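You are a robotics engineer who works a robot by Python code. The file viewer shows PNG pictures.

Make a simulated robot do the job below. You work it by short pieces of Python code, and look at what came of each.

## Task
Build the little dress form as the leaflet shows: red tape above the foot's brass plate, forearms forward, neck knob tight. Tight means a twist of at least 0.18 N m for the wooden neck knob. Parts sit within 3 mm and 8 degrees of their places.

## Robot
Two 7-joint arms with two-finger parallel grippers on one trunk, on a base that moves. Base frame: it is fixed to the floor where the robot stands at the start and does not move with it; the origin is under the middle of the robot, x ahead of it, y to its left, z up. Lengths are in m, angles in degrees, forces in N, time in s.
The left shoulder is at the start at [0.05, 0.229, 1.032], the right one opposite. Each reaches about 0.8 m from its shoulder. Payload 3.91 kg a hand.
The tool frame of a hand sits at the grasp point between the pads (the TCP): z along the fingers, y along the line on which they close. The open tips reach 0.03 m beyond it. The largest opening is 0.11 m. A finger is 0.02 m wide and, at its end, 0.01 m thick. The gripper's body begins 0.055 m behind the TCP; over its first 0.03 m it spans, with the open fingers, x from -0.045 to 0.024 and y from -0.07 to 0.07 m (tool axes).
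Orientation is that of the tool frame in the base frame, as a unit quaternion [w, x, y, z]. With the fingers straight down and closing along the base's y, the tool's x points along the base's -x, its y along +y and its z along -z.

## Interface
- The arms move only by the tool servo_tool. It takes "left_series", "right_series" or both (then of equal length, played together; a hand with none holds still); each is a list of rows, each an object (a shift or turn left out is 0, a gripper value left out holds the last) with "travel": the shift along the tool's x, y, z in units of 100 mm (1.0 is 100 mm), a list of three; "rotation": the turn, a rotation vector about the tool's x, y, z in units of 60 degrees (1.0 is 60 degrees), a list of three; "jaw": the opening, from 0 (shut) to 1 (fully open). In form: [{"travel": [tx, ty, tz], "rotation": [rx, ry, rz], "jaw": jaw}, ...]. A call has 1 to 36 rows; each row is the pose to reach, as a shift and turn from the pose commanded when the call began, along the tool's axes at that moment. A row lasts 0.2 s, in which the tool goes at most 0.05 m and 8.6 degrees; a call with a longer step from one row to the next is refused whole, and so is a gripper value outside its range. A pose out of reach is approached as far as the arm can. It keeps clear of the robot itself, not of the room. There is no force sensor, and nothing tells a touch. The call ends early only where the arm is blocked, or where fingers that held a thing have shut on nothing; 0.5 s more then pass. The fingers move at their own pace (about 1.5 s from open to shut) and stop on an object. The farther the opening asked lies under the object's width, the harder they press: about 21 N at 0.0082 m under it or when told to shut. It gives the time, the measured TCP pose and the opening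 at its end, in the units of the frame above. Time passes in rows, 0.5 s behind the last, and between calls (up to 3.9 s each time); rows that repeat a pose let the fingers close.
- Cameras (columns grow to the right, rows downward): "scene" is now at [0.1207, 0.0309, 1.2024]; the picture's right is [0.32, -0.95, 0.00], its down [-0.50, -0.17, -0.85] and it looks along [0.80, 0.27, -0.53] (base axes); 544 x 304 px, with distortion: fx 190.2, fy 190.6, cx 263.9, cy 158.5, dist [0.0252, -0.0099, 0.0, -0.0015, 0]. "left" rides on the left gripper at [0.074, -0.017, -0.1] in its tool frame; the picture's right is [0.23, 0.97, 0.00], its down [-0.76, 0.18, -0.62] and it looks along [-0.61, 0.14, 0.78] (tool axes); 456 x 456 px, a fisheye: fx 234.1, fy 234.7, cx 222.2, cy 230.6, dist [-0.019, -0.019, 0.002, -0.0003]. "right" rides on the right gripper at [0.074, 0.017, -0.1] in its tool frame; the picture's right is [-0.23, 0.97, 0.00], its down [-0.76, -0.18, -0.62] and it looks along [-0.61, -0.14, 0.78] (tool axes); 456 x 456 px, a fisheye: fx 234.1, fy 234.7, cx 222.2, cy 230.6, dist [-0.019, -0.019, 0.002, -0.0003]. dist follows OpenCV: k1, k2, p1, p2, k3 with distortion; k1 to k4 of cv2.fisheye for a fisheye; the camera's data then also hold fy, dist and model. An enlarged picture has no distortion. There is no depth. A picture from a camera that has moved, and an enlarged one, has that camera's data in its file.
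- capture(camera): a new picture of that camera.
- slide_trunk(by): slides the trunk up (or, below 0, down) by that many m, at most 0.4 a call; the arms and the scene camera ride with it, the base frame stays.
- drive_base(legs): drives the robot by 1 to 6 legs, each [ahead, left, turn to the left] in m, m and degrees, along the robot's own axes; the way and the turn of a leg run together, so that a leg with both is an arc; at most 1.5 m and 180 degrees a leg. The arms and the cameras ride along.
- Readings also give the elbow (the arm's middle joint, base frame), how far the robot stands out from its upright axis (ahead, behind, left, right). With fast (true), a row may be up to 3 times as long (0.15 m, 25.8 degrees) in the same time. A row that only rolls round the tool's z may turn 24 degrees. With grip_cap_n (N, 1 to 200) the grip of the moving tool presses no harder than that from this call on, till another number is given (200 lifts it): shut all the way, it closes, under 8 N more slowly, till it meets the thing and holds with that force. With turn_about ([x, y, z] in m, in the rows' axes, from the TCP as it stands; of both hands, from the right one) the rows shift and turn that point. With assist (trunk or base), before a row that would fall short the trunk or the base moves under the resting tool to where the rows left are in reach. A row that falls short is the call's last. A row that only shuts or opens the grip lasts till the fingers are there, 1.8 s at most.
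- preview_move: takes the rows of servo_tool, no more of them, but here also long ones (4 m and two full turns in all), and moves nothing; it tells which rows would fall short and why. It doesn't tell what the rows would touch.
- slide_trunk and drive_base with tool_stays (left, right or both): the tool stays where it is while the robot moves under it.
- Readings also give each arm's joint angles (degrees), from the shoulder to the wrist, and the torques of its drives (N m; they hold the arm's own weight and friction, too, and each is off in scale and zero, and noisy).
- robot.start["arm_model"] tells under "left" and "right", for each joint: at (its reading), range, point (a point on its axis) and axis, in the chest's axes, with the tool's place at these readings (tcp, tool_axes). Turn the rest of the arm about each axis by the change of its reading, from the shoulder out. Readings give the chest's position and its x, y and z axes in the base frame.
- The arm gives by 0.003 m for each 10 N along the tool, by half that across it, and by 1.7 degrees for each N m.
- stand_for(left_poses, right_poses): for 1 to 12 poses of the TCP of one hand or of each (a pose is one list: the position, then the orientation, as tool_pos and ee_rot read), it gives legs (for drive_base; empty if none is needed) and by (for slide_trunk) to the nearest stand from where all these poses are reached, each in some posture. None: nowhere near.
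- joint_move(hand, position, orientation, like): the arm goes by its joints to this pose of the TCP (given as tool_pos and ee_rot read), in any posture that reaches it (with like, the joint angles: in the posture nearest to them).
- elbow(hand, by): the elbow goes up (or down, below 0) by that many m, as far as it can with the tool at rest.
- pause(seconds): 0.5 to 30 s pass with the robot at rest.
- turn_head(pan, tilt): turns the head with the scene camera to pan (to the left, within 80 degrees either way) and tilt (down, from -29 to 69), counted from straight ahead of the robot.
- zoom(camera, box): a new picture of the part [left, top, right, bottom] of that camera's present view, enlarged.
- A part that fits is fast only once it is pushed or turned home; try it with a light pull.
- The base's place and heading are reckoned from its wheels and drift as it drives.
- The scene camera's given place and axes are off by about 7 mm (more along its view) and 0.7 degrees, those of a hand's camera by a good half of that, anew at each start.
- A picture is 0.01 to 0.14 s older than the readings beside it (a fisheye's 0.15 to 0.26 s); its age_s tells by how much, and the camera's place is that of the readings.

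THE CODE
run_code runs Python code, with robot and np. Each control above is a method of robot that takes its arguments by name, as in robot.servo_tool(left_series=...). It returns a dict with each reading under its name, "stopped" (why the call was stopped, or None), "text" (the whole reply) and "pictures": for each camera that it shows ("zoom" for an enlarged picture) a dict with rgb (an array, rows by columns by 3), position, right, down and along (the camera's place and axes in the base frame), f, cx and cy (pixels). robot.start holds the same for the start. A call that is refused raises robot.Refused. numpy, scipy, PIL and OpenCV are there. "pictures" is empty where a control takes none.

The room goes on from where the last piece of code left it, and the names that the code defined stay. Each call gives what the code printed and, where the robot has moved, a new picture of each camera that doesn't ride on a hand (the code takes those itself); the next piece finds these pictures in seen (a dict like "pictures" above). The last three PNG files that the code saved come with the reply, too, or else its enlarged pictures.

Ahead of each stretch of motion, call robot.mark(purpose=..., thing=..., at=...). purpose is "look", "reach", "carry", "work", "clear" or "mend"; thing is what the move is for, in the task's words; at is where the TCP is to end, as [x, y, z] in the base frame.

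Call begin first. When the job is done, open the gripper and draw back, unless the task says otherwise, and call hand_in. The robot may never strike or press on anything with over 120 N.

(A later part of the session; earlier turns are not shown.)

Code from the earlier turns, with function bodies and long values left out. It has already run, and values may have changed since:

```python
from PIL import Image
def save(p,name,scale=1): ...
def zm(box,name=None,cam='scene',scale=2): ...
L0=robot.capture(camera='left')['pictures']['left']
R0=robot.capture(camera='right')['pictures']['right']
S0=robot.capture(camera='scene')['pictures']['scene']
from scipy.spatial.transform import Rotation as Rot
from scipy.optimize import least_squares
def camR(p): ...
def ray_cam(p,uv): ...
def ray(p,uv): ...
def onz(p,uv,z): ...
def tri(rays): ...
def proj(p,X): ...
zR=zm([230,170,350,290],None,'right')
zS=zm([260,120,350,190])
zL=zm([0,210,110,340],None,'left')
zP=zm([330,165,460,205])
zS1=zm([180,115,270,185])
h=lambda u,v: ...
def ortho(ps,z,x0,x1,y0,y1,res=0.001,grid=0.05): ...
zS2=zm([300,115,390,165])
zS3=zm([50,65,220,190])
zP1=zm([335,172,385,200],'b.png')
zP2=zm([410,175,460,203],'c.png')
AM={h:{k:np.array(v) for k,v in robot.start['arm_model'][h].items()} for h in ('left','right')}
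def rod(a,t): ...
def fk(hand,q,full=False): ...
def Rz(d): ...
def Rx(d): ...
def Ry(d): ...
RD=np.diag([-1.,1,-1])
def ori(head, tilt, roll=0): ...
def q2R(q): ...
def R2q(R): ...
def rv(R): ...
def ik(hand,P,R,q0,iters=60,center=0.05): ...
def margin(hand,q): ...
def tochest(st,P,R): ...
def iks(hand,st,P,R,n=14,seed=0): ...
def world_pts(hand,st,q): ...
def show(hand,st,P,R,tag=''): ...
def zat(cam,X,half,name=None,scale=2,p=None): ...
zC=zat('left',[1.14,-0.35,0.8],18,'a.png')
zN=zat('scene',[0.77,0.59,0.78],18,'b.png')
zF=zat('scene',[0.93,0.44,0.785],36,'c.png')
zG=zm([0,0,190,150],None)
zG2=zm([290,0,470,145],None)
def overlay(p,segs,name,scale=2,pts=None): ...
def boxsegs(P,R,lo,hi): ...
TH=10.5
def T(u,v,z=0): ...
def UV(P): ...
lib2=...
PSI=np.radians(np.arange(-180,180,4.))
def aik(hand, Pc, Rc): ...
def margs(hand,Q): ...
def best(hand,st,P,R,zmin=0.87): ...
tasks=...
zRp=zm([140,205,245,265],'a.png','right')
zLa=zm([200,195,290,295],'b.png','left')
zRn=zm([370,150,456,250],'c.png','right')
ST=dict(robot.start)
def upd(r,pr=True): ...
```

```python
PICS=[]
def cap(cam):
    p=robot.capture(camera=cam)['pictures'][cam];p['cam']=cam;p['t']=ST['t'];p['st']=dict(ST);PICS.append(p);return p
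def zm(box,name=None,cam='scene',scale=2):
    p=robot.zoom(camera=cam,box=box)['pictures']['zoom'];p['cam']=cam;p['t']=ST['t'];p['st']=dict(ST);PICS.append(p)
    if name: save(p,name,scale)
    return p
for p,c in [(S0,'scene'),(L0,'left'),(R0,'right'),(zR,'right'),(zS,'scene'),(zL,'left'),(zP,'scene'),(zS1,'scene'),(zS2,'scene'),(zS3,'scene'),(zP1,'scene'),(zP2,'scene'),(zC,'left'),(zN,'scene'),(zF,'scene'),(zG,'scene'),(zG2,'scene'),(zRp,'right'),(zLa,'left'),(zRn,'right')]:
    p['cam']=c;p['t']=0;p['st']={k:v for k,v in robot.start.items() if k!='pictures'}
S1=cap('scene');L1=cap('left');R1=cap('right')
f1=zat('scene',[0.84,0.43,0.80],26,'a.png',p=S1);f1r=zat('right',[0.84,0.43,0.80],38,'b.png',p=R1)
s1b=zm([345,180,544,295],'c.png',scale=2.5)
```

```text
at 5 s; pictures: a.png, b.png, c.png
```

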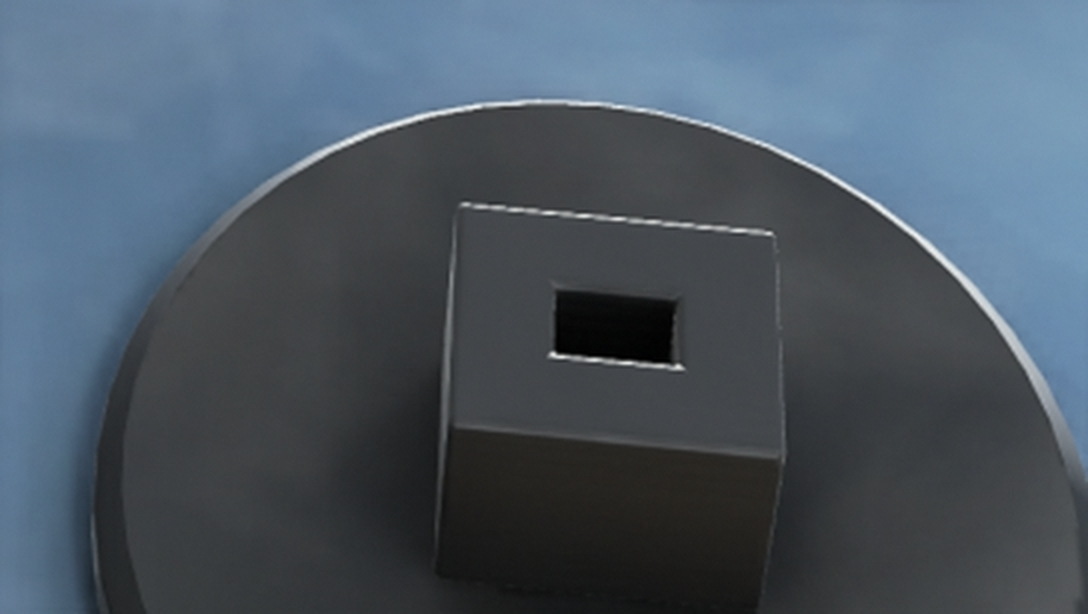

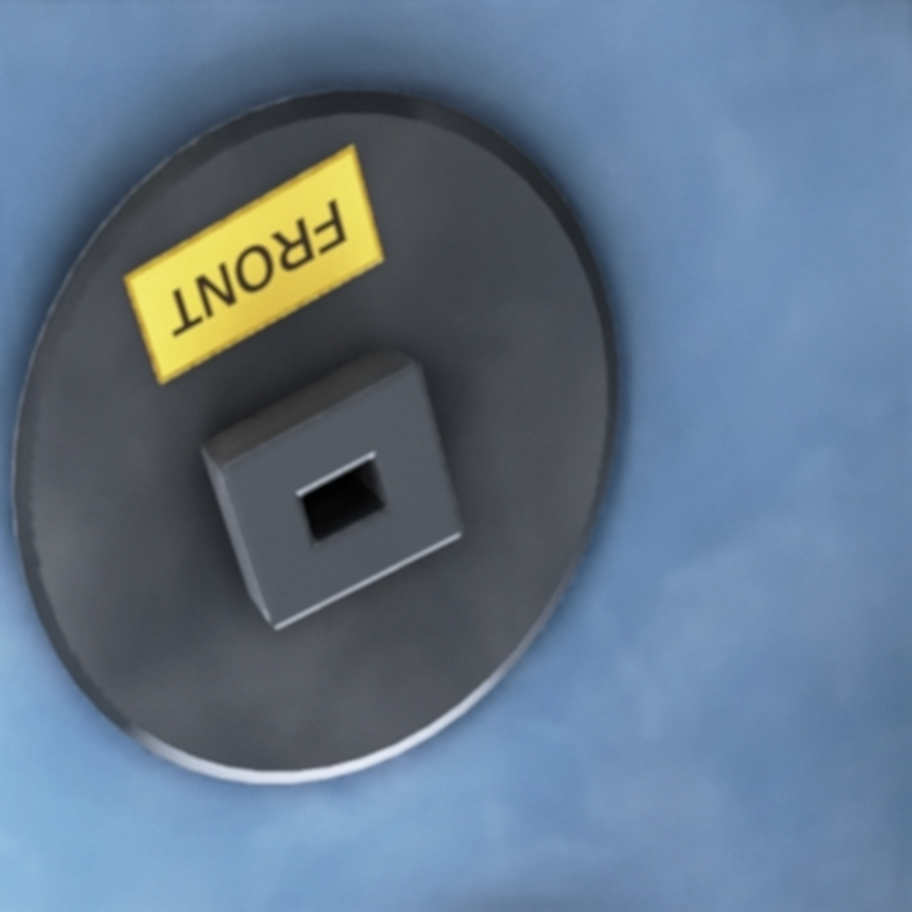

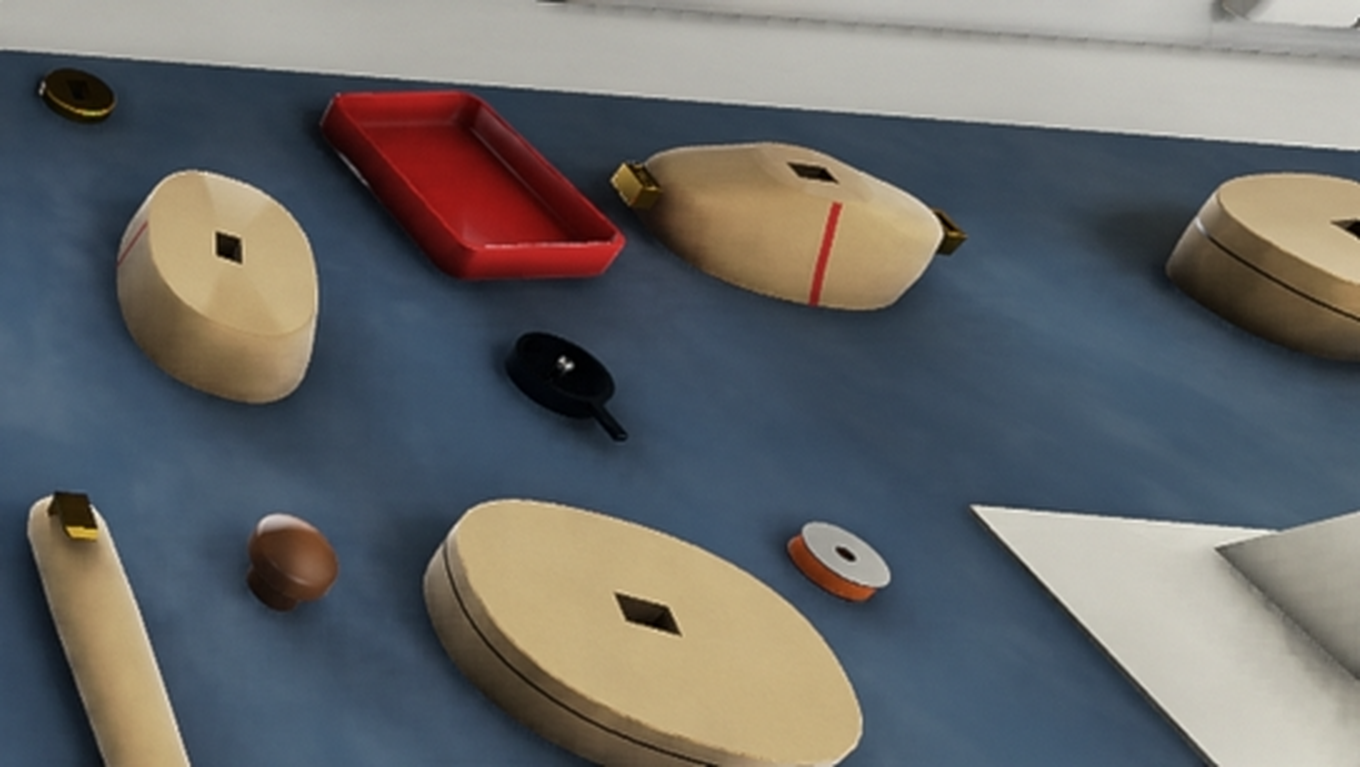

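```python
s1p=zat('scene',[1.03,0.455,0.78],26,None,p=S1);s1n=zat('scene',[0.77,0.59,0.78],26,None,p=S1);l1n=zat('left',[0.77,0.59,0.78],30,'c.png',p=L1)
robot.mark(purpose='look',thing='post',at=ST['right_tool_pos'])
r=upd(robot.turn_head(pan=-15,tilt=46),False)
S2=cap('scene');print({k:v for k,v in S2.items() if k not in('rgb','st')})
s2p=zat('scene',[0.69,-0.21,0.80],65,'a.png',p=S2);s2c=zat('scene',[1.15,-0.37,0.80],22,'b.png',p=S2)
```

```text
{'position': array([0.4597, 0.3256, 1.2563]), 'right': array([-0.2828, -0.9592,  0.    ]), 'down': array([-0.6888,  0.2031, -0.6959]), 'along': array([ 0.6675, -0.1968, -0.7181]), 'f': 190.2, 'cx': 263.9, 'cy': 158.5, 'fy': 190.6, 'dist': array([ 0.0252, -0.0099,  0.    , -0.0015,  0.    ]), 'model': 'radial', 'age_s': 0.048, 'cam': 'scene', 't': 6.6}
at 7 s; pictures: scene, c.png, a.png, b.png
```

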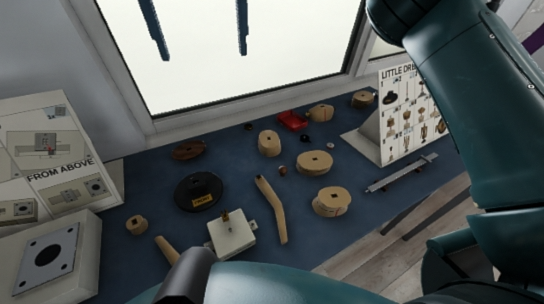

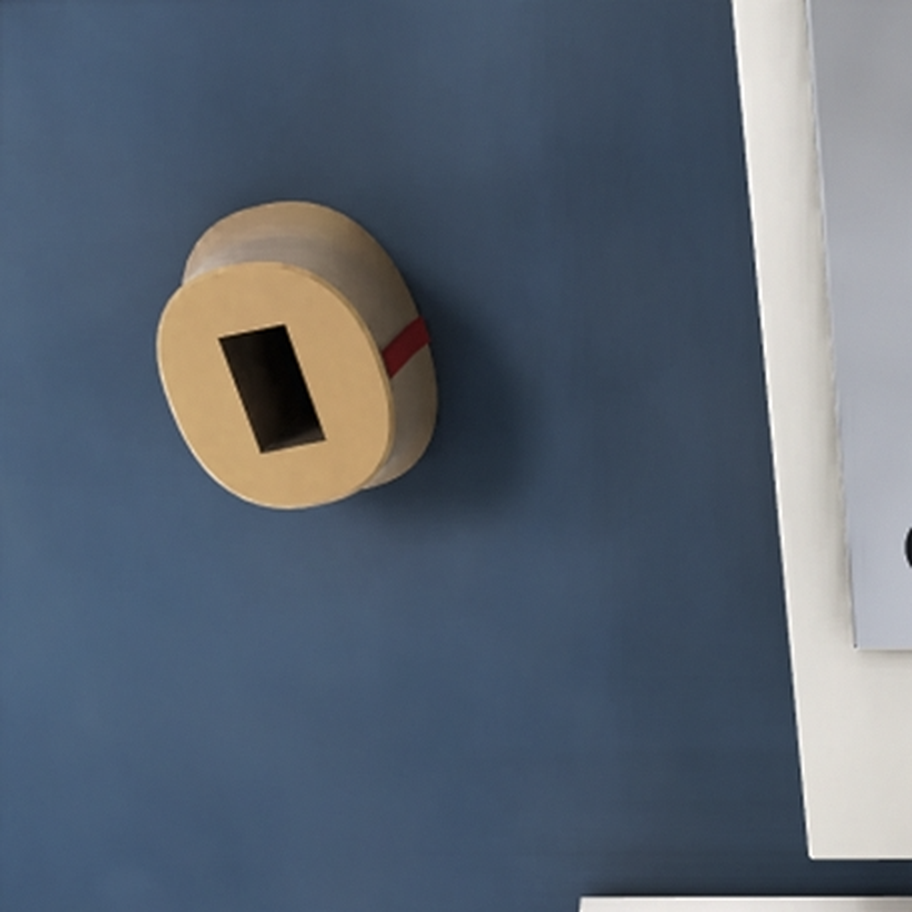

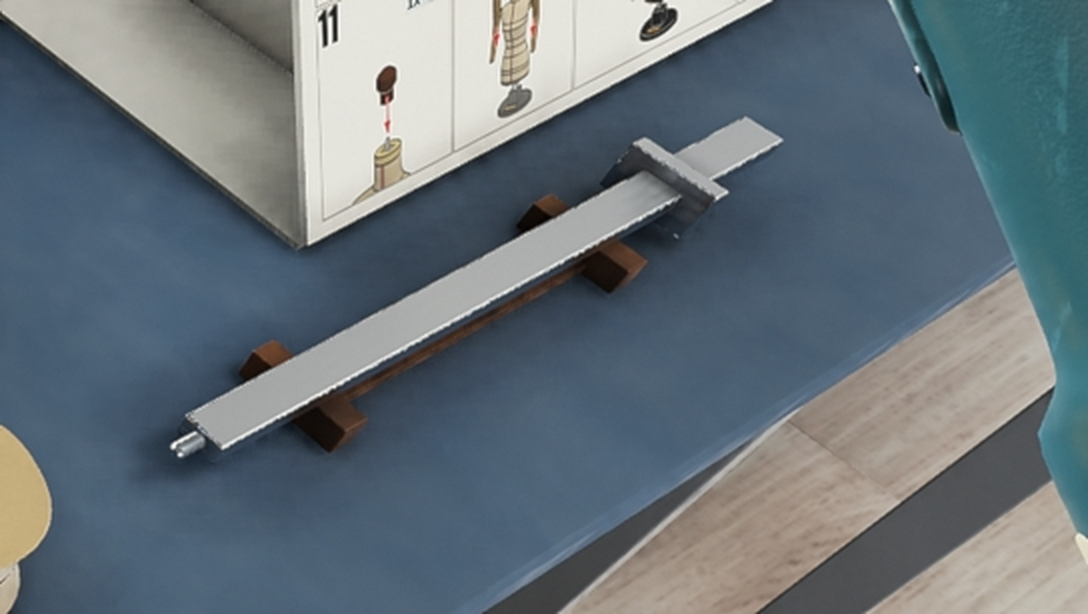

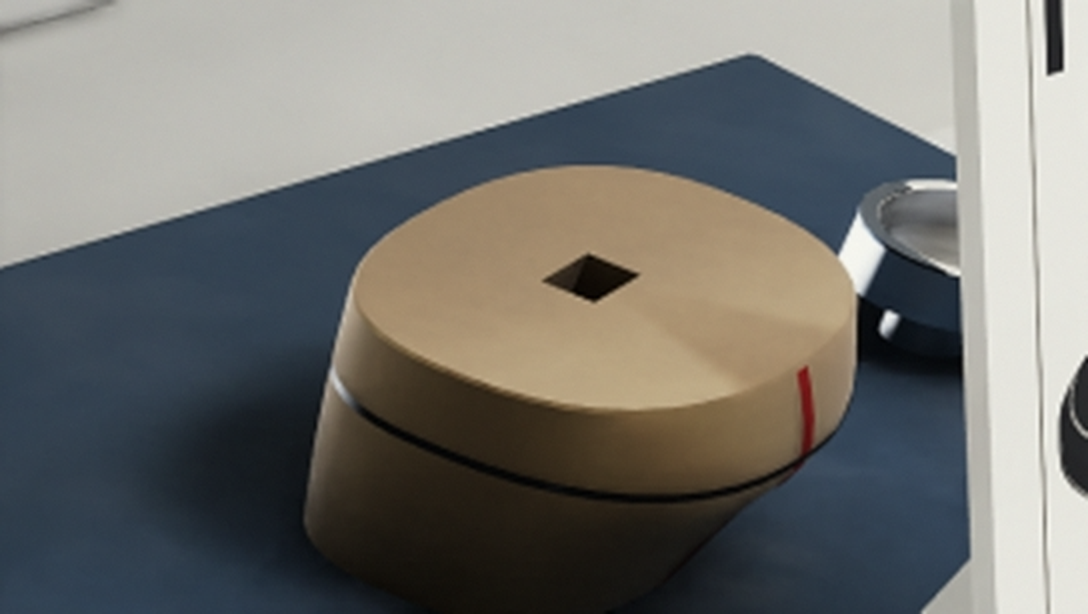

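```python
def mosaic(ims,name,cols=2):
    ims=[Image.fromarray(i['rgb']) if isinstance(i,dict) else i for i in ims]
    w=max(i.width for i in ims);hh=max(i.height for i in ims);rows=(len(ims)+cols-1)//cols
    M=Image.new('RGB',(w*cols,hh*rows))
    for k,i in enumerate(ims): M.paste(i,((k%cols)*w,(k//cols)*hh))
    M.save(name)
s2f=zat('scene',[0.81,0.47,0.79],65,'a.png',p=S2)
s2h=zat('scene',[0.80,0.02,0.80],70,'b.png',p=S2)
FT={}
for hd,p in (('left',L1),('right',R1)):
    P=np.array(ST[hd+'_tool_pos']);R=q2R(ST[hd+'_ee_rot'])
    for sg in (-1,1): FT[hd,sg]=zat(hd,P+R@[0,sg*0.057,0.02],38,None,p=p)
ims=[]
for (hd,sg),p in FT.items():
    P=np.array(ST[hd+'_tool_pos']);R=q2R(ST[hd+'_ee_rot'])
    ims.append(overlay(p,[np.array([[.01,sg*.055,-.04],[.01,sg*.055,.03],[-.01,sg*.055,.03],[-.01,sg*.055,-.04]])@R.T+P],None,1))
mosaic(ims,'c.png')
```

```text
at 7 s; pictures: a.png, b.png, c.png
```

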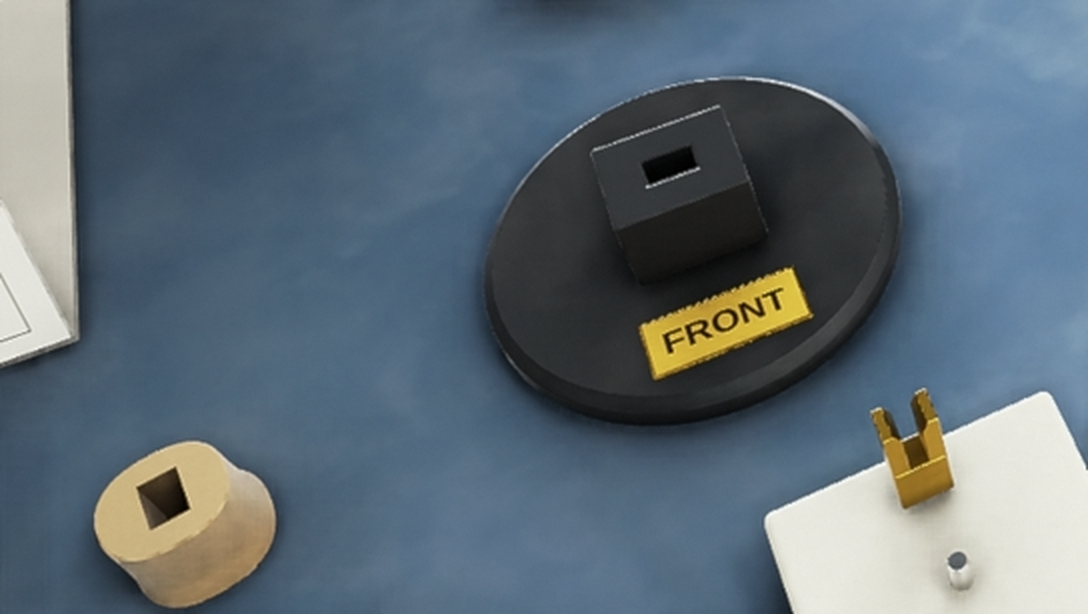

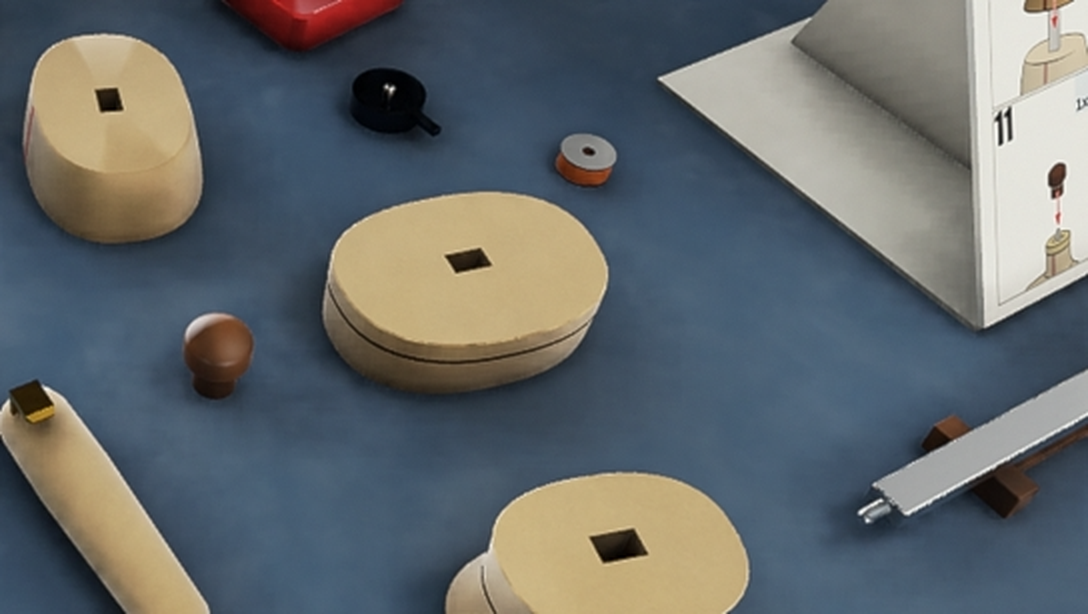

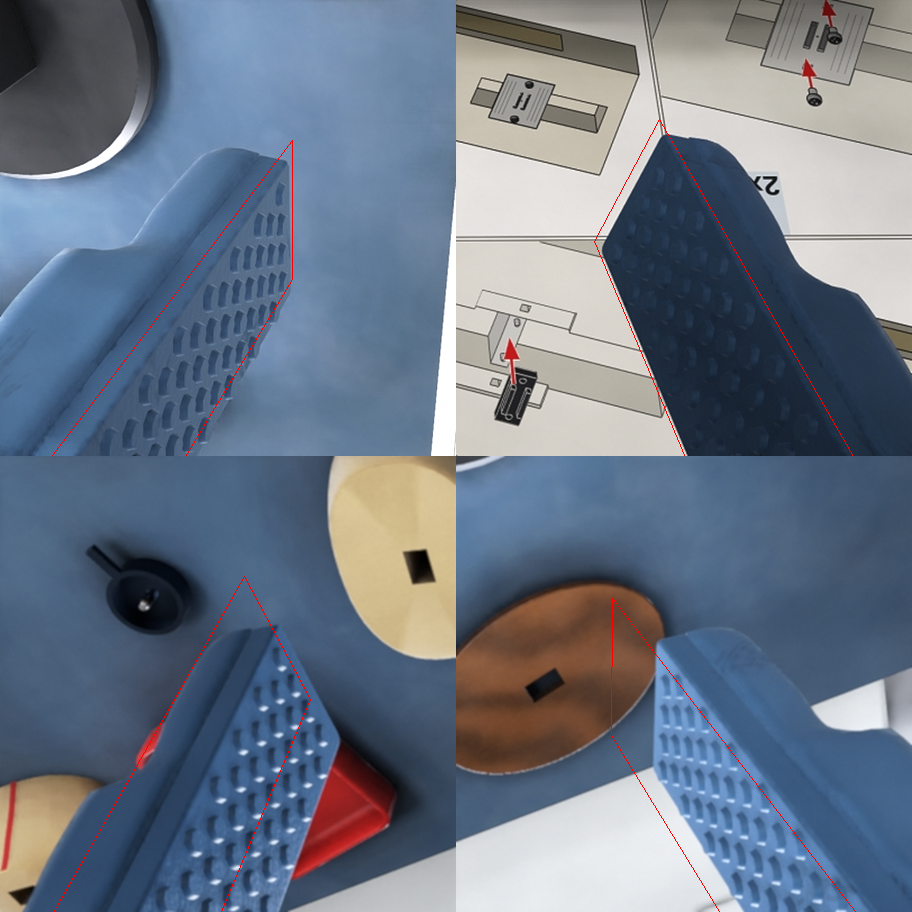

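```python
for p in (L0,L1,FT['left',1],R0,R1,FT['right',1]):
    hd=p['cam'];P=np.array(p['st'][hd+'_tool_pos']);R=q2R(p['st'][hd+'_ee_rot'])
    print(hd,R.T@(p['position']-P),(R.T@camR(p)).T.ravel())
```

```text
left [ 0.0738 -0.0177 -0.1   ] [ 0.2279  0.9737 -0.0005 -0.7617  0.178  -0.623  -0.6065  0.1423  0.7822]
left [ 0.0724 -0.0171 -0.1008] [ 0.2258  0.9742 -0.0016 -0.7633  0.1759 -0.6216 -0.6053  0.1416  0.7833]
left [ 0.0723 -0.0172 -0.1008] [ 0.2258  0.9742 -0.0015 -0.7633  0.176  -0.6216 -0.6053  0.1415  0.7833]
right [ 0.0722  0.0186 -0.1008] [-0.2313  0.9729  0.0029 -0.7606 -0.179  -0.6241 -0.6066 -0.1466  0.7814]
right [ 0.0723  0.0169 -0.1009] [-0.228   0.9737  0.0003 -0.7614 -0.1781 -0.6233 -0.6068 -0.1423  0.782 ]
right [ 0.072   0.0169 -0.1011] [-0.2281  0.9736  0.0008 -0.7627 -0.1781 -0.6217 -0.6052 -0.1424  0.7832]
at 7 s; pictures: none, as the robot has not moved
```

```python
lib3=r'''
def _orth(M):
    U,_,Vt=np.linalg.svd(M);return U@Vt
CIT={'left':(np.array([.0736,-.0172,-.1002]),_orth(np.array([[.2279,.9737,0],[-.762,.1783,-.6225],[-.6061,.1419,.7826]]).T)),
     'right':(np.array([.0736,.0172,-.1002]),_orth(np.array([[-.2279,.9737,0],[-.762,-.1783,-.6225],[-.6061,-.1419,.7826]]).T))}
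def rvm(v): return Rot.from_rotvec(v).as_matrix()
def setpose(p,o,R):
    q=dict(p);q['position']=np.array(o);q['right'],q['down'],q['along']=R[:,0],R[:,1],R[:,2];return q
def rawpose(p):
    o,R=np.array(p['position'],float),camR(p);c=p['cam']
    if c in CIT:
        P=np.array(p['st'][c+'_tool_pos']);Rt=q2R(p['st'][c+'_ee_rot'])
        o=(o+P+Rt@CIT[c][0])/2;R=_orth(R+Rt@CIT[c][1])
    return o,R
def cal(p):
    o,R=rawpose(p);m=MOUNT[p['cam']]+VN.get((p['cam'],p['t']),0)
    return setpose(p,o+R@m[:3],R@rvm(m[3:]))
def intool(p,m=None):
    o,R=CIT[p['cam']];m=MOUNT[p['cam']] if m is None else m
    return setpose(p,o+R@m[:3],R@rvm(m[3:]))
def epoch(t): return int(np.searchsorted(EPT,t,side='right'))
def ob(p,sc=2,sig=0.7,**kw):
    for n,uv in kw.items():
        uv=(np.array(uv,float)+.5)/sc-.5;OBS[(id(p),n)]=(p,n,ray_cam(p,uv)[0],max(sig/p['f'],3e-4))
def ba(pr=True,frame=None):
    from scipy.sparse import lil_matrix
    frame=epoch(ST['t']) if frame is None else frame
    cnt={}
    for p,n,d,s in OBS.values(): cnt.setdefault(n,set()).add((p['cam'],p['t']))
    obs=[o for o in OBS.values() if len(cnt[o[1]])>1]
    names=sorted({o[1] for o in obs});views=sorted({(o[0]['cam'],o[0]['t']) for o in obs}|{(o[0]['cam'],o[0]['t']) for o in TOBS if o[0]['cam']!=o[1]});cams=['scene','left','right'];ne=len(EPT)+1
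    iv={v:18+3*ne+6*i for i,v in enumerate(views)};ip={n:18+3*ne+6*len(views)+3*i for i,n in enumerate(names)}
    x0=np.zeros(18+3*ne+6*len(views)+3*len(names)+2)
    for i,c in enumerate(cams): x0[6*i:6*i+6]=MOUNT[c]
    raw=[rawpose(o[0]) for o in obs]
    for n in names:
        rs=[(r[0],r[1]@o[2]) for o,r in zip(obs,raw) if o[1]==n]
        x0[ip[n]:ip[n]+3]=PT[n] if n in PT else tri(rs)[0]
    O=np.array([r[0] for r in raw]);RR=np.array([r[1] for r in raw]);D=np.array([o[2] for o in obs]);SG=np.array([o[3] for o in obs])
    IM=np.array([6*cams.index(o[0]['cam']) for o in obs])[:,None]+np.arange(6);IV=np.array([iv[o[0]['cam'],o[0]['t']] for o in obs])[:,None]+np.arange(6)
    IE=np.array([18+3*epoch(o[0]['t']) for o in obs])[:,None]+np.arange(3);IP=np.array([ip[o[1]] for o in obs])[:,None]+np.arange(3)
    C0=np.array([0.35,0.3,0])
    def res(x):
        m=x[IM]+x[IV];e=x[IE];X=x[IP]-C0
        c,s=np.cos(e[:,2]),np.sin(e[:,2]);X=np.c_[c*X[:,0]-s*X[:,1]+e[:,0],s*X[:,0]+c*X[:,1]+e[:,1],X[:,2]]+C0
        Xc=np.einsum('nji,nj->ni',RR,X-O)-m[:,:3];Xc=Rot.from_rotvec(-m[:,3:]).apply(Xc);Xc/=np.linalg.norm(Xc,axis=1)[:,None]
        r=[((Xc-D)/SG[:,None]).ravel()]
        for p,hd,Xt,d,sg in TOBS:
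            i=6*cams.index(p['cam']);mm=x[i:i+6];Xt=np.array(Xt)+[np.sign(Xt[0])*x[-2],0,x[-1]]
            if p['cam']==hd: o,R=CIT[hd];Xw=Xt
            else:
                o,R=rawpose(p);Xw=np.array(p['st'][hd+'_tool_pos'])+q2R(p['st'][hd+'_ee_rot'])@Xt;j=iv[p['cam'],p['t']];mm=mm+x[j:j+6]
            xc=rvm(-mm[3:])@(R.T@(Xw-o)-mm[:3]);r.append((xc/np.linalg.norm(xc)-d)/sg)
        r.append(x[:18]/np.r_[.005,.005,.008,[.009]*3,[.003]*3,[.005]*3,[.003]*3,[.005]*3])
        E=x[18:18+3*ne].reshape(-1,3);r.append(E[frame]/1e-5);r.append((np.diff(E,axis=0)/[.01,.01,.015]).ravel())
        r.append((x[18+3*ne:18+3*ne+6*len(views)].reshape(-1,6)/np.r_[[.0005]*3,[.0015]*3]).ravel());r.append(x[-2:]/.001)
        return np.concatenate(r)
    sol=least_squares(res,x0,x_scale=1e-3,loss='soft_l1',f_scale=2.,max_nfev=30);x=sol.x
    for i,c in enumerate(cams): MOUNT[c]=x[6*i:6*i+6].copy()
    for v in views: VN[v]=x[iv[v]:iv[v]+6].copy()
    for n in names: PT[n]=x[ip[n]:ip[n]+3].copy()
    rr=np.linalg.norm(sol.fun[:3*(len(obs)+len(TOBS))].reshape(-1,3),axis=1)
    if pr:
        for c in cams: print(c,MOUNT[c][:3]*1000,np.degrees(MOUNT[c][3:]))
        print('epochs',x[18:18+3*ne].reshape(-1,3),'finger',x[-2:],'rms',np.sqrt((rr**2).mean()))
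        print('bad',[(o[1],o[0]['cam'],o[0]['t'],round(e,1)) for o,e in zip(obs+TOBS,rr) if e>3])
def tob(p,hd,Xt,uv,sc=1,sg=0.002):
    TOBS.append((p,hd,Xt,ray_cam(p,(np.array(uv,float)+.5)/sc-.5)[0],sg))
'''
exec(lib3)
MOUNT={c:np.zeros(6) for c in ('scene','left','right')};VN={};OBS={};TOBS=[];PT={};EPT=[1.0]
ob(zF,bFL=(361,363),bFR=(507,372),bBR=(536,321),bBL=(397,312),pFL=(319,521),pFR=(497,535),pBR=(514,497),pBL=(338,485))
ob(f1,bFL=(453,427),bFR=(782,458),bBR=(775,233),bBL=(460,203))
ob(f1r,bFL=(416,361),bFR=(223,467),bBR=(276,629),bBL=(463,534),pFL=(354,144),pFR=(123,277),pBR=(160,385),pBL=(384,261))
ob(zRn,pFL=(240,580),pFR=(142,609),pBR=(139,635),pBL=(234,608),neck=(533,532),feed=(506,607))
ob(s2f,bFL=(613,229),bFR=(749,179),bBR=(720,105),bBL=(591,152),pFL=(655,380),pFR=(813,317),pBR=(793,266),pBL=(639,326),neck=(163,498),feed=(74,341))
ob(zN,neck=(561,220),feed=(638,96));ob(l1n,neck=(272,388))
ob(zP1,sN=(168,250),sF=(148,187),leaf=(851,202));ob(zP2,eN=(902,396),eF=(829,324));ob(zRp,sN=(756,326),sF=(781,371),leaf=(452,571))
ob(s2p,sN=(222,447),sF=(188,415),eN=(783,139),eF=(747,117),leaf=(301,250))
ob(s2h,sN=(906,515),sF=(874,485),leaf=(979,332),hip=(468,260),waist=(619,545),p5=(109,99),leafB=(658,78),bobbin=(588,151))
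ob(zR,waist=(389,371),hip=(343,681),bobbin=(95,790));ob(zS,waist=(551,430),hip=(640,289),p5=(452,129),shoulder=(994,92),leafB=(1005,292),bobbin=(863,299))
ob(zS2,shoulder=(683,192),hip=(194,465),leafB=(698,468),bobbin=(502,479))
ob(s1b,2.5,p5=(229,247),hip=(648,614),shoulder=(813,172),leafB=(970,505),bobbin=(846,553))
ob(FT['right',-1],1,p5=(419,566-456));ob(FT['right',1],1,plate=(545-456,685-456));ob(zF,plate=(624,209))
ob(zC,chest=(452,451));ob(s2c,chest=(591,278))
ob(zL,sN=(575,182),sF=(590,202),eN=(81,176),eF=(103,195))
for (hd,sg),a,b in ((('left',-1),(288,160),(292,284)),(('left',1),(209,134),(146,249)),(('right',-1),(276,168),(340,283)),(('right',1),(201,185),(198,320))):
    tob(FT[hd,sg],hd,(.0095,sg*.055,.03),a);tob(FT[hd,sg],hd,(-.0095,sg*.055,.03),b)
ba()
for n,X in PT.items(): print(n,X)
```

```text
scene [4.3664 1.4689 2.143 ] [-0.0879  0.2179 -0.671 ]
left [-0.5788 -0.2941  0.887 ] [-0.1163 -0.02    0.2938]
right [-4.2063 -3.5474  1.8753] [-0.0093 -0.2056  0.1096]
epochs [[-0.0053 -0.0029  0.0015]
 [ 0.     -0.      0.    ]] finger [-0.     -0.0009] rms 0.698650246462127
bad []
bBL [0.8347 0.4342 0.8247]
bBR [0.843  0.3919 0.8249]
bFL [0.7995 0.4269 0.8251]
bFR [0.8084 0.385  0.8248]
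bobbin [ 0.8909 -0.0616  0.789 ]
chest [ 1.1196 -0.3481  0.8275]
eF [ 0.7498 -0.3742  0.8025]
eN [ 0.736  -0.378   0.8017]
feed [0.8388 0.6121 0.7778]
hip [0.8221 0.0404 0.8123]
leaf [ 0.7519 -0.1717  0.7795]
leafB [ 0.9382 -0.1301  0.7811]
neck [0.753  0.5603 0.8047]
p5 [0.957  0.1544 0.815 ]
pBL [0.7841 0.4288 0.792 ]
pBR [0.7943 0.3777 0.7922]
pFL [0.7624 0.4242 0.7921]
pFR [0.7727 0.3731 0.7918]
plate [1.0005 0.4332 0.7924]
sF [ 0.6853 -0.0592  0.8023]
sN [ 0.6706 -0.0621  0.8021]
shoulder [ 1.085  -0.1227  0.8262]
waist [0.6744 0.0616 0.8272]
at 7 s; pictures: none, as the robot has not moved
```

```python
lib4=r'''
from scipy.ndimage import gaussian_filter1d
from scipy.spatial.transform import Slerp
def meas(hd): return np.array(ST[hd+'_tool_pos']),q2R(ST[hd+'_ee_rot'])
def stand(): return (ST['chest position'][0],ST['chest position'][1],np.degrees(np.arctan2(ST['chest axes'][0][1],ST['chest axes'][0][0])),ST['chest position'][2])
def traj(hd,wps,v=0.042,w=7.8,smooth=0.7,n=None,start=None):
    # wps: list of (P,R) or (P,R,speed); returns poses per row, corners rounded, eased at both ends
    P0,R0=start or CP[hd];Ps=[P0];Qs=[Rot.from_matrix(R0).as_quat()];K=20
    for wp in wps:
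        P1=P0 if wp[0] is None else np.array(wp[0],float);R1=R0 if wp[1] is None else wp[1];vv=wp[2] if len(wp)>2 else v
        r=rv(R0.T@R1);m=max(2,int(np.ceil(K*max(np.linalg.norm(P1-P0)/vv,np.degrees(np.linalg.norm(r))/w))))
        for s in np.arange(1,m+1)/m:
            Ps.append(P0+s*(P1-P0));q=Rot.from_matrix(R0@rvm(r*s)).as_quat();Qs.append(q if q@Qs[-1]>0 else -q)
        P0,R0=P1,R1
    A=np.c_[np.array(Ps),np.array(Qs)];pad=int(np.ceil(smooth*K))
    if pad:
        ker=np.ones(2*pad+1)/(2*pad+1);A=np.pad(A,((2*pad,2*pad),(0,0)),mode='edge');A=np.stack([np.convolve(A[:,i],ker,'valid') for i in range(7)],1)
    N=max(int(np.ceil((len(A)-1)/K)),n or 1);ts=np.arange(1,N+1)/N*(len(A)-1)
    B=np.stack([np.interp(ts,np.arange(len(A)),A[:,i]) for i in range(7)],1)
    return [(b[:3],Rot.from_quat(b[3:]).as_matrix()) for b in B]
def torows(hd,tr,jaw=None,start=None):
    P0,R0=start or CP[hd];rows=[]
    for i,(P,R) in enumerate(tr):
        row={'travel':[float(x) for x in R0.T@(P-P0)/0.1],'rotation':[float(x) for x in np.degrees(rv(R0.T@R))/60]}
        j=jaw[i] if isinstance(jaw,(list,np.ndarray)) else jaw
        if j is not None: row['jaw']=float(np.clip(j/0.11,0,1))
        rows.append(row)
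    return rows
def prev(hd,tr):
    idx=np.unique(np.round(np.linspace(0,len(tr)-1,min(36,len(tr)))).astype(int))
    r=robot.preview_move(**{hd+'_series':torows(hd,[tr[i] for i in idx])});print(hd,len(tr),'rows:',r['text']);return r
def sim(hd,tr,st=None,q=None,every=4):
    st=st or stand();q=np.array(ST[hd+'_joint angles'] if q is None else q,float)
    for i,(P,R) in enumerate(tr):
        q,e=ik(hd,*tochest(st,P,R),q,iters=14,center=0.03)
        if i%every==0 or i==len(tr)-1 or e>0.003: print(i,np.round(q),'m',round(margin(hd,q)),'e',round(e,3),'elb',world_pts(hd,st,q)[3].round(2))
    return q
def brief(hd):
    P,R=meas(hd);print(f"t {ST['t']} {hd} P {P} err mm {np.round((P-CP[hd][0])*1000,1)} rot {np.round(np.degrees(rv(R@CP[hd][1].T)),2)} w {ST[hd+'_grip_width']}\n   q {ST[hd+'_joint angles']} elb {ST[hd+'_elbow']} chest {ST['chest position']}\n   tq {ST[hd+'_joint torques']}")
def run(left=None,right=None,jl=None,jr=None,pr=True,**kw):
    T_={k:t for k,t in (('left',left),('right',right)) if t is not None};J={'left':jl,'right':jr}
    N=max(len(t) for t in T_.values())
    for k in T_:
        T_[k]=list(T_[k])+[T_[k][-1]]*(N-len(T_[k]))
        J[k]=(list(J[k])+[J[k][-1]]*(N-len(J[k]))) if isinstance(J[k],(list,np.ndarray)) else [J[k]]*N
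    nch=int(np.ceil(N/36));cuts=np.round(np.linspace(0,N,nch+1)).astype(int)
    for a,b in zip(cuts[:-1],cuts[1:]):
        r=robot.servo_tool(**{k+'_series':torows(k,t[a:b],J[k][a:b]) for k,t in T_.items()},**kw);upd(r,False);bad=bool(r['stopped'])
        for k,t in T_.items():
            CP[k]=t[b-1];P,R=meas(k)
            if np.linalg.norm(P-CP[k][0])>0.02 or np.linalg.norm(rv(R@CP[k][1].T))>0.09: bad=True
        if bad:
            print(r['text']);[brief(k) for k in T_]
            for k in T_: CP[k]=meas(k)
            raise RuntimeError('move fell short')
    if pr: [brief(k) for k in T_]
    return r
def go(hd,wps,jaw=None,v=0.042,w=7.8,smooth=0.7,n=None,pr=True,**kw):
    return run(**{hd:traj(hd,wps,v,w,smooth,n),'j'+hd[0]:jaw},pr=pr,**kw)
def grip(hd,jaw,n=1,**kw): return run(**{hd:[CP[hd]]*n,'j'+hd[0]:jaw},**kw)
def sync():
    for k in ('left','right'): CP[k]=meas(k)
'''
exec(lib4);CP={};sync();ZT=0.779;TH=11.4
ortho([cal(s2p)],0.793,0.62,0.80,-0.40,-0.02,0.0004,0.02).save('a.png')
e=(PT['eN']+PT['eF'])/2;s=(PT['sN']+PT['sF'])/2;ax=(s-e)/np.linalg.norm(s-e);print(np.linalg.norm(s-e),np.degrees(np.arctan2(ax[1],ax[0])))
Rg=ori(np.degrees(np.arctan2(-ax[1],-ax[0])),25,180);G=e+ax*0.153;G[2]=0.7975;Pg=G-Rg[:,2]*0.021
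tr=traj('right',[(Pg+[-0.02,0.10,0.17],Rg),(Pg+[0,0,0.05],Rg)]);prev('right',tr);sim('right',tr)
```

```text
0.32212581062919576 101.63371452050785
right 17 rows: every row is in reach
0 [ 115.   13.  -79.   73.  -71.  112. -112.] m 3 e 0.0 elb [0.67 0.07 1.24]
4 [119.  41. -92. 105. -73. 105. -88.] m 10 e 0.0 elb [ 0.6  -0.07  1.23]
8 [ 122.   67. -103.  121.  -88.  106.  -75.] m 9 e 0.0 elb [ 0.51 -0.16  1.18]
12 [ 114.   89. -108.  121. -110.  103.  -74.] m 12 e 0.0 elb [ 0.41 -0.19  1.11]
16 [  99.   90. -112.  105. -119.   80.  -83.] m 35 e 0.0 elb [ 0.4  -0.19  1.1 ]
at 7 s; pictures: scene, a.png
```

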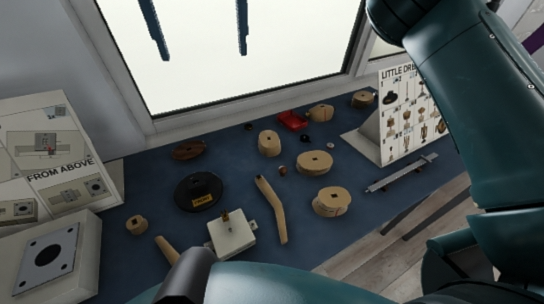

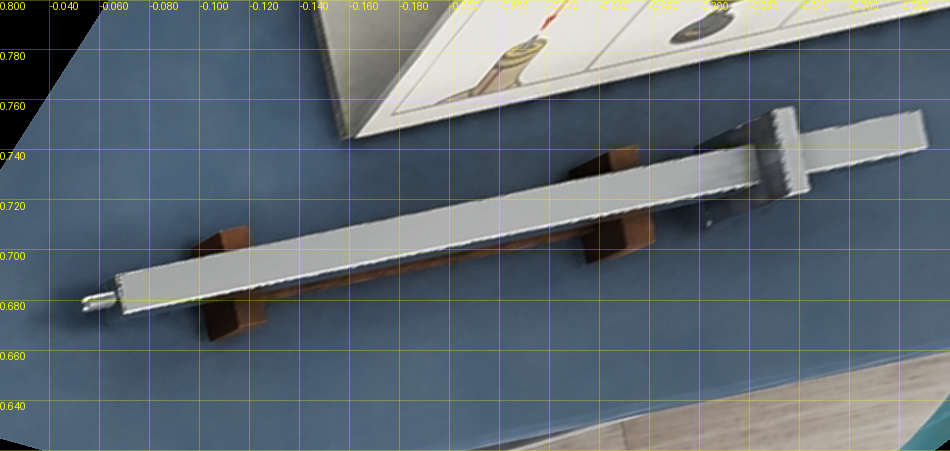

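```python
def mark(pu,th,at): robot.mark(purpose=pu,thing=th,at=[float(round(x,4)) for x in at])
mark('reach','post',Pg)
run(right=tr,jr=0.045)
R2=cap('right');r2a=zat('right',G+[0.01,-0.05,0],90,'a.png',p=R2);save(R2,'b.png',2)
def rect(c,yaw,a,b,z=None):
    c=np.array(c,float).copy()
    if z is not None:c[2]=z
    return np.array([[a,b,0],[a,-b,0],[-a,-b,0],[-a,b,0],[a,b,0]])/2@Rz(yaw).T+c
overlay(cal(r2a),[np.array([PT[k] for k in ('sN','eN','eF','sF')])],'a.png')
```

```text
t 10.4 right P [ 0.7091 -0.2176  0.8676] err mm [-1.2 -0.   1.1] rot [ 0.02  0.24 -0.05] w 0.0445
   q [104.8, 89.9, -117.3, 104.8, -118.5, 80.1, -83.0] elb [0.4046, -0.1913, 1.1039] chest [0.3482, 0.3508, 1.1082]
   tq [5.92, -1.44, 5.28, 0.7, -0.4, -0.04, 0.08]
at 10 s; pictures: scene, b.png, a.png
```

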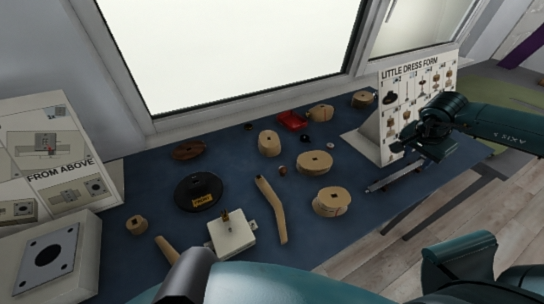

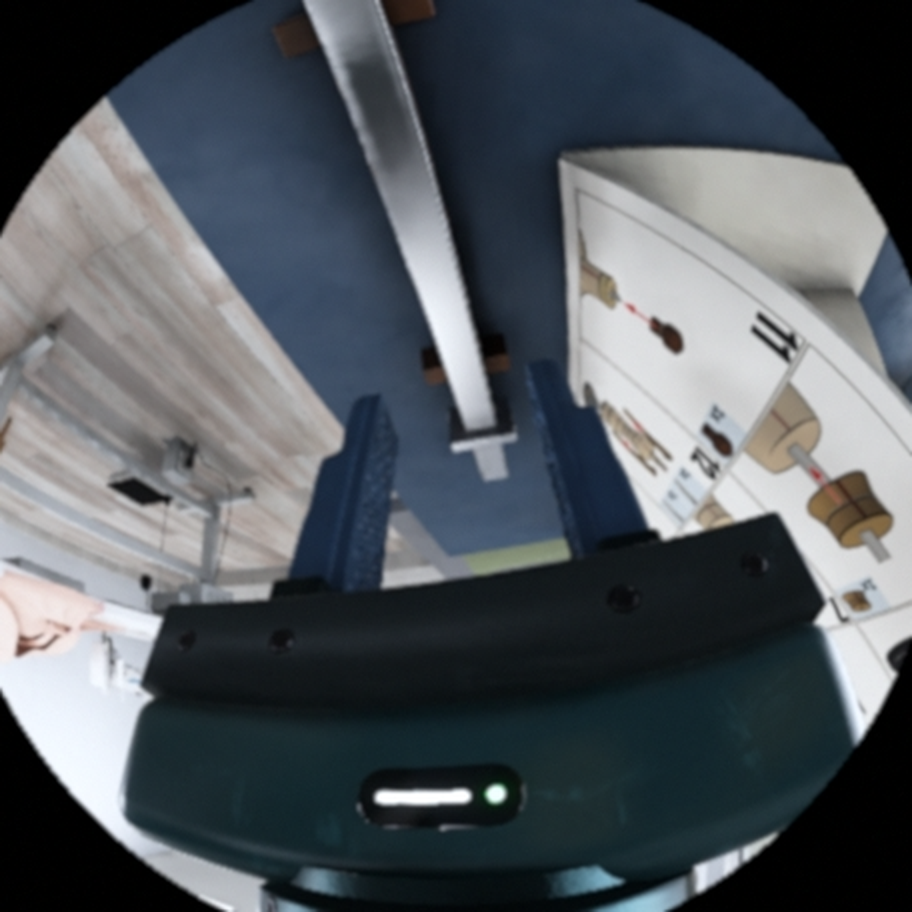

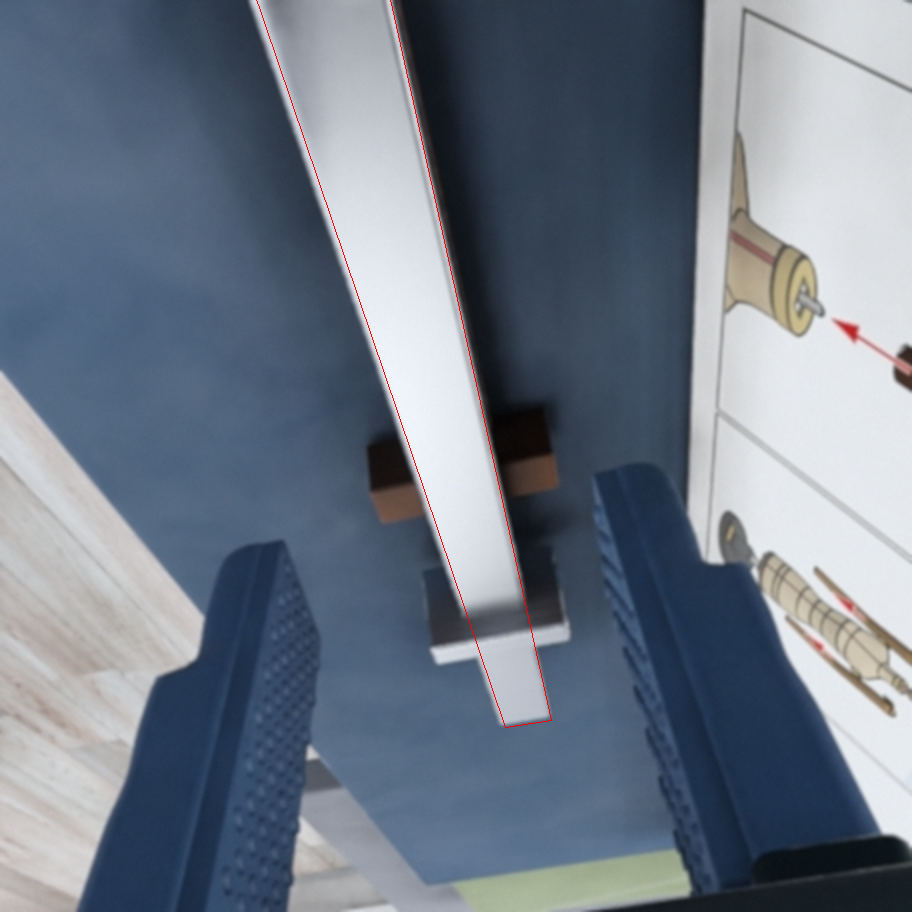

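```python
ob(r2a,eN=(501,725),eF=(551,717));ob(R2,leaf=(560,152))
tob(r2a,'right',(.0095,-.0223,.03),(286,541),2);tob(r2a,'right',(.0095,.0223,.03),(593,474),2);tob(r2a,'right',(-.0095,-.0223,.03),(319,634),2)
tr=traj('right',[(Pg+[0.0003,0,-0.0005],Rg)],v=0.025)
run(right=tr+[tr[-1]],jr=[0.045]*len(tr)+[0])
R3=cap('right');r3a=zat('right',e,38,None,p=R3)
overlay(cal(r3a),[np.array([PT[k] for k in ('sN','eN','eF','sF')])],'a.png')
s3=zat('scene',G,60,'b.png')
```

```text
t 12.3 right P [ 0.7108 -0.2179  0.8171] err mm [ 0.2 -0.3  1.1] rot [ 0.02  0.24 -0.05] w 0.0156
   q [98.3, 86.6, -120.7, 101.7, -120.6, 71.4, -78.1] elb [0.4212, -0.1897, 1.1002] chest [0.3483, 0.3508, 1.1082]
   tq [6.91, -0.17, 5.25, 0.39, -0.22, 0.02, -0.01]
at 12 s; pictures: scene, a.png, b.png
```

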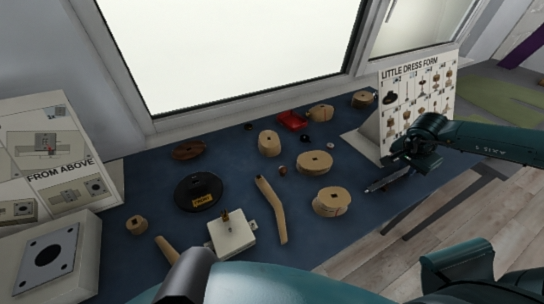

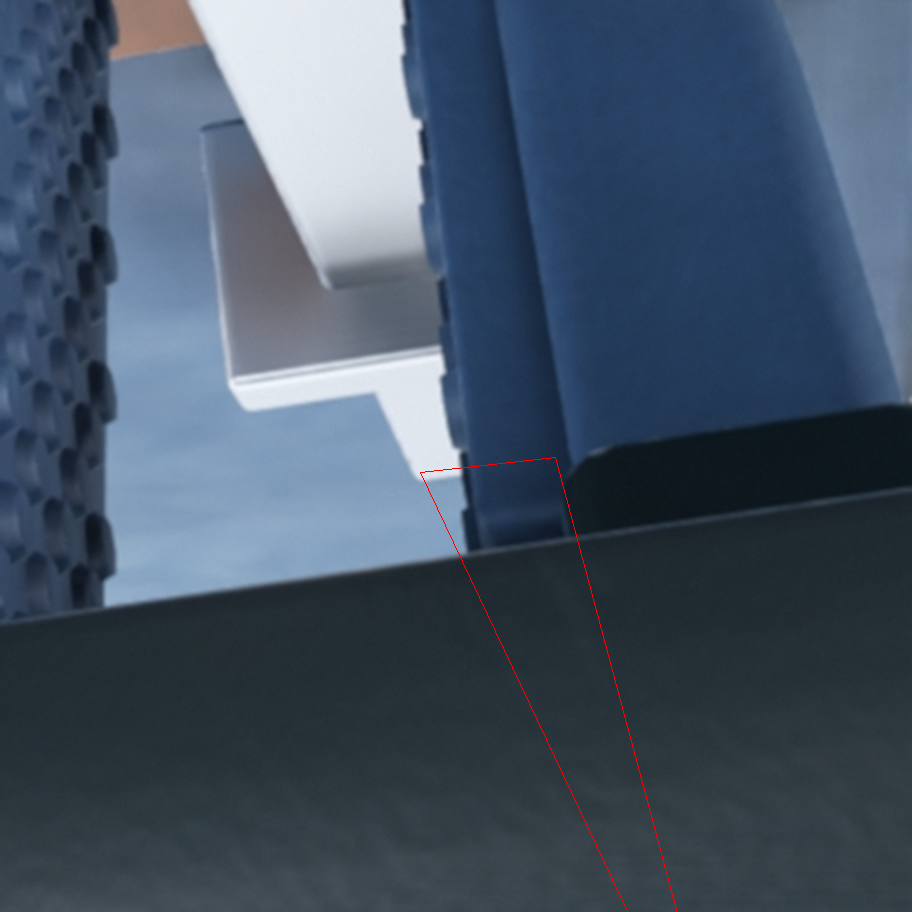

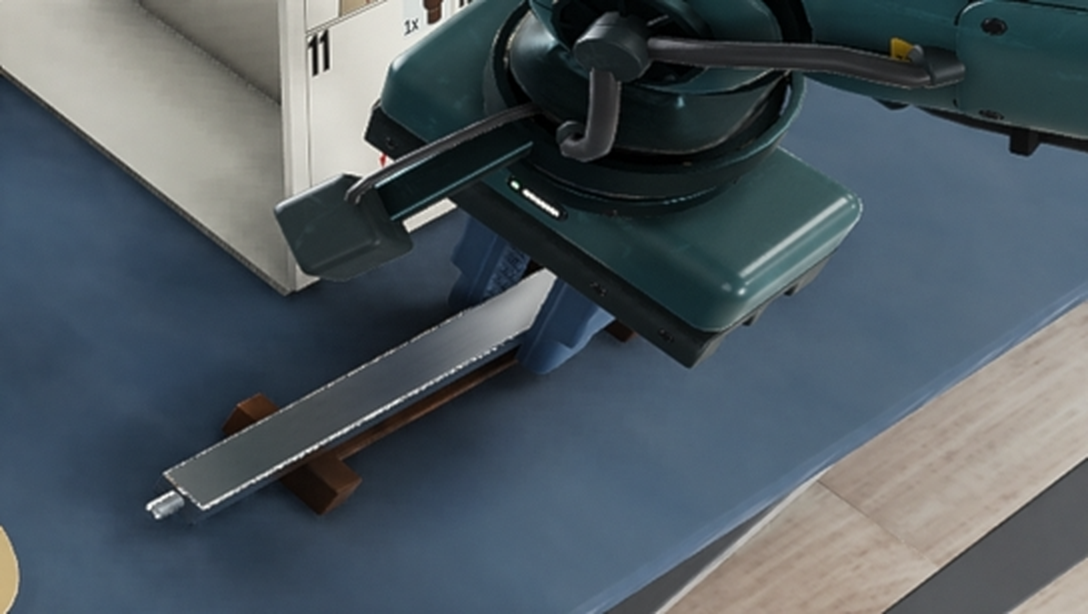

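```python
ba()
FC=np.mean([PT[k] for k in ('bFL','bFR','bBR','bBL')],0);print(FC)
e=(PT['eN']+PT['eF'])/2;s=(PT['sN']+PT['sF'])/2
Pm,Rm=meas('right');botT=Rm.T@(e-[0,0,0.0047]-Pm);topT=Rm.T@(s-[0,0,0.0047]-Pm);print(botT,topT)
botT[1]=topT[1]=0
Ri=ori(TH,65);Pi=FC+[0,0,0.012]-Ri@botT;print(Pi)
P0=CP['right'][0]
for mid in (None,ori(70,60),ori(45,45)):
    wps=[(P0+[-0.004,0,0.05],None,0.03)]
    if mid is None:
        Rmid=Rg@rvm(rv(Rg.T@Ri)*0.45);wps+=[([0.72,-0.02,1.03],Rmid)]
    else: wps+=[([0.80,0.15,1.04],mid)]
    wps+=[(Pi+[0,0,0.04],Ri),(Pi,Ri,0.02)]
    tr=traj('right',wps);prev('right',tr);sim('right',tr)
```

```text
scene [4.4548 1.589  1.9654] [-0.1055  0.2224 -0.6211]
left [-0.7589 -0.2818  0.9475] [-0.1198  0.0398  0.3152]
right [-4.1519 -3.3161  2.1328] [ 0.0057 -0.2151  0.1279]
epochs [[-0.0042 -0.0025  0.0023]
 [ 0.     -0.      0.    ]] finger [-0.0002 -0.0009] rms 0.812724516348803
bad [('right', 'right', 6.6, np.float64(3.2)), ('right', 'right', 10.4, np.float64(3.3))]
[0.8218 0.4095 0.8239]
[-0.1391 -0.0009  0.0883] [ 0.1538 -0.0009 -0.0483]
[0.801  0.4053 0.9993]
right 23 rows: every row is in reach
0 [  97.   88. -118.  103. -121.   73.  -79.] m 29 e 0.0 elb [ 0.42 -0.19  1.1 ]
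4 [ 103.   92. -102.  114. -106.   86.  -67.] m 29 e 0.0 elb [ 0.39 -0.19  1.11]
8 [108.  91. -90. 125. -90.  85. -34.] m 19 e 0.0 elb [ 0.4  -0.19  1.11]
12 [ 106.   74.  -89.  137. -102.   72.   17.] m 7 e 0.0 elb [ 0.49 -0.17  1.14]
16 [ 100.   39.  -90.  136. -132.   80.   71.] m 8 e 0.0 elb [ 0.64 -0.07  1.15]
20 [  98.   10.  -97.  118. -150.   91.  100.] m 14 e 0.0 elb [0.7  0.08 1.15]
22 [  98.    9. -102.  118. -152.   89.  104.] m 12 e 0.0 elb [0.7  0.09 1.15]
right 25 rows: every row is in reach
0 [  97.   88. -118.  103. -121.   73.  -79.] m 29 e 0.0 elb [ 0.42 -0.19  1.1 ]
4 [ 101.   87. -104.  106.  -98.   84.  -77.] m 31 e 0.0 elb [ 0.42 -0.19  1.11]
8 [100.  82. -96. 106. -71.  78. -63.] m 37 e 0.0 elb [ 0.45 -0.18  1.12]
12 [ 96.  76. -91. 110. -52.  56. -51.] m 34 e 0.0 elb [ 0.48 -0.18  1.12]
16 [ 103.   63. -100.  129. -110.   29.   28.] m 15 e 0.0 elb [ 0.54 -0.15  1.14]
20 [  94.   23.  -91.  126. -151.   82.   88.] m 13 e 0.0 elb [0.68 0.01 1.13]
24 [  96.    9. -100.  118. -154.   90.  102.] m 10 e 0.0 elb [0.7  0.08 1.14]
right 23 rows: every row is in reach
0 [  97.   88. -118.  103. -121.   73.  -79.] m 29 e 0.0 elb [ 0.42 -0.19  1.1 ]
4 [ 101.   87. -104.  109. -102.   84.  -68.] m 31 e 0.0 elb [ 0.42 -0.19  1.11]
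8 [102.  81. -95. 114. -84.  77. -39.] m 30 e 0.0 elb [ 0.45 -0.18  1.12]
12 [101.  73. -90. 121. -83.  58.  -3.] m 23 e 0.0 elb [ 0.49 -0.17  1.13]
16 [  99.   46.  -90.  132. -131.   64.   67.] m 12 e 0.0 elb [ 0.61 -0.09  1.14]
20 [  98.   10.  -97.  118. -150.   91.  100.] m 14 e 0.0 elb [0.7  0.08 1.15]
22 [  98.    9. -102.  118. -152.   89.  104.] m 12 e 0.0 elb [0.7  0.09 1.15]
at 12 s; pictures: scene
```

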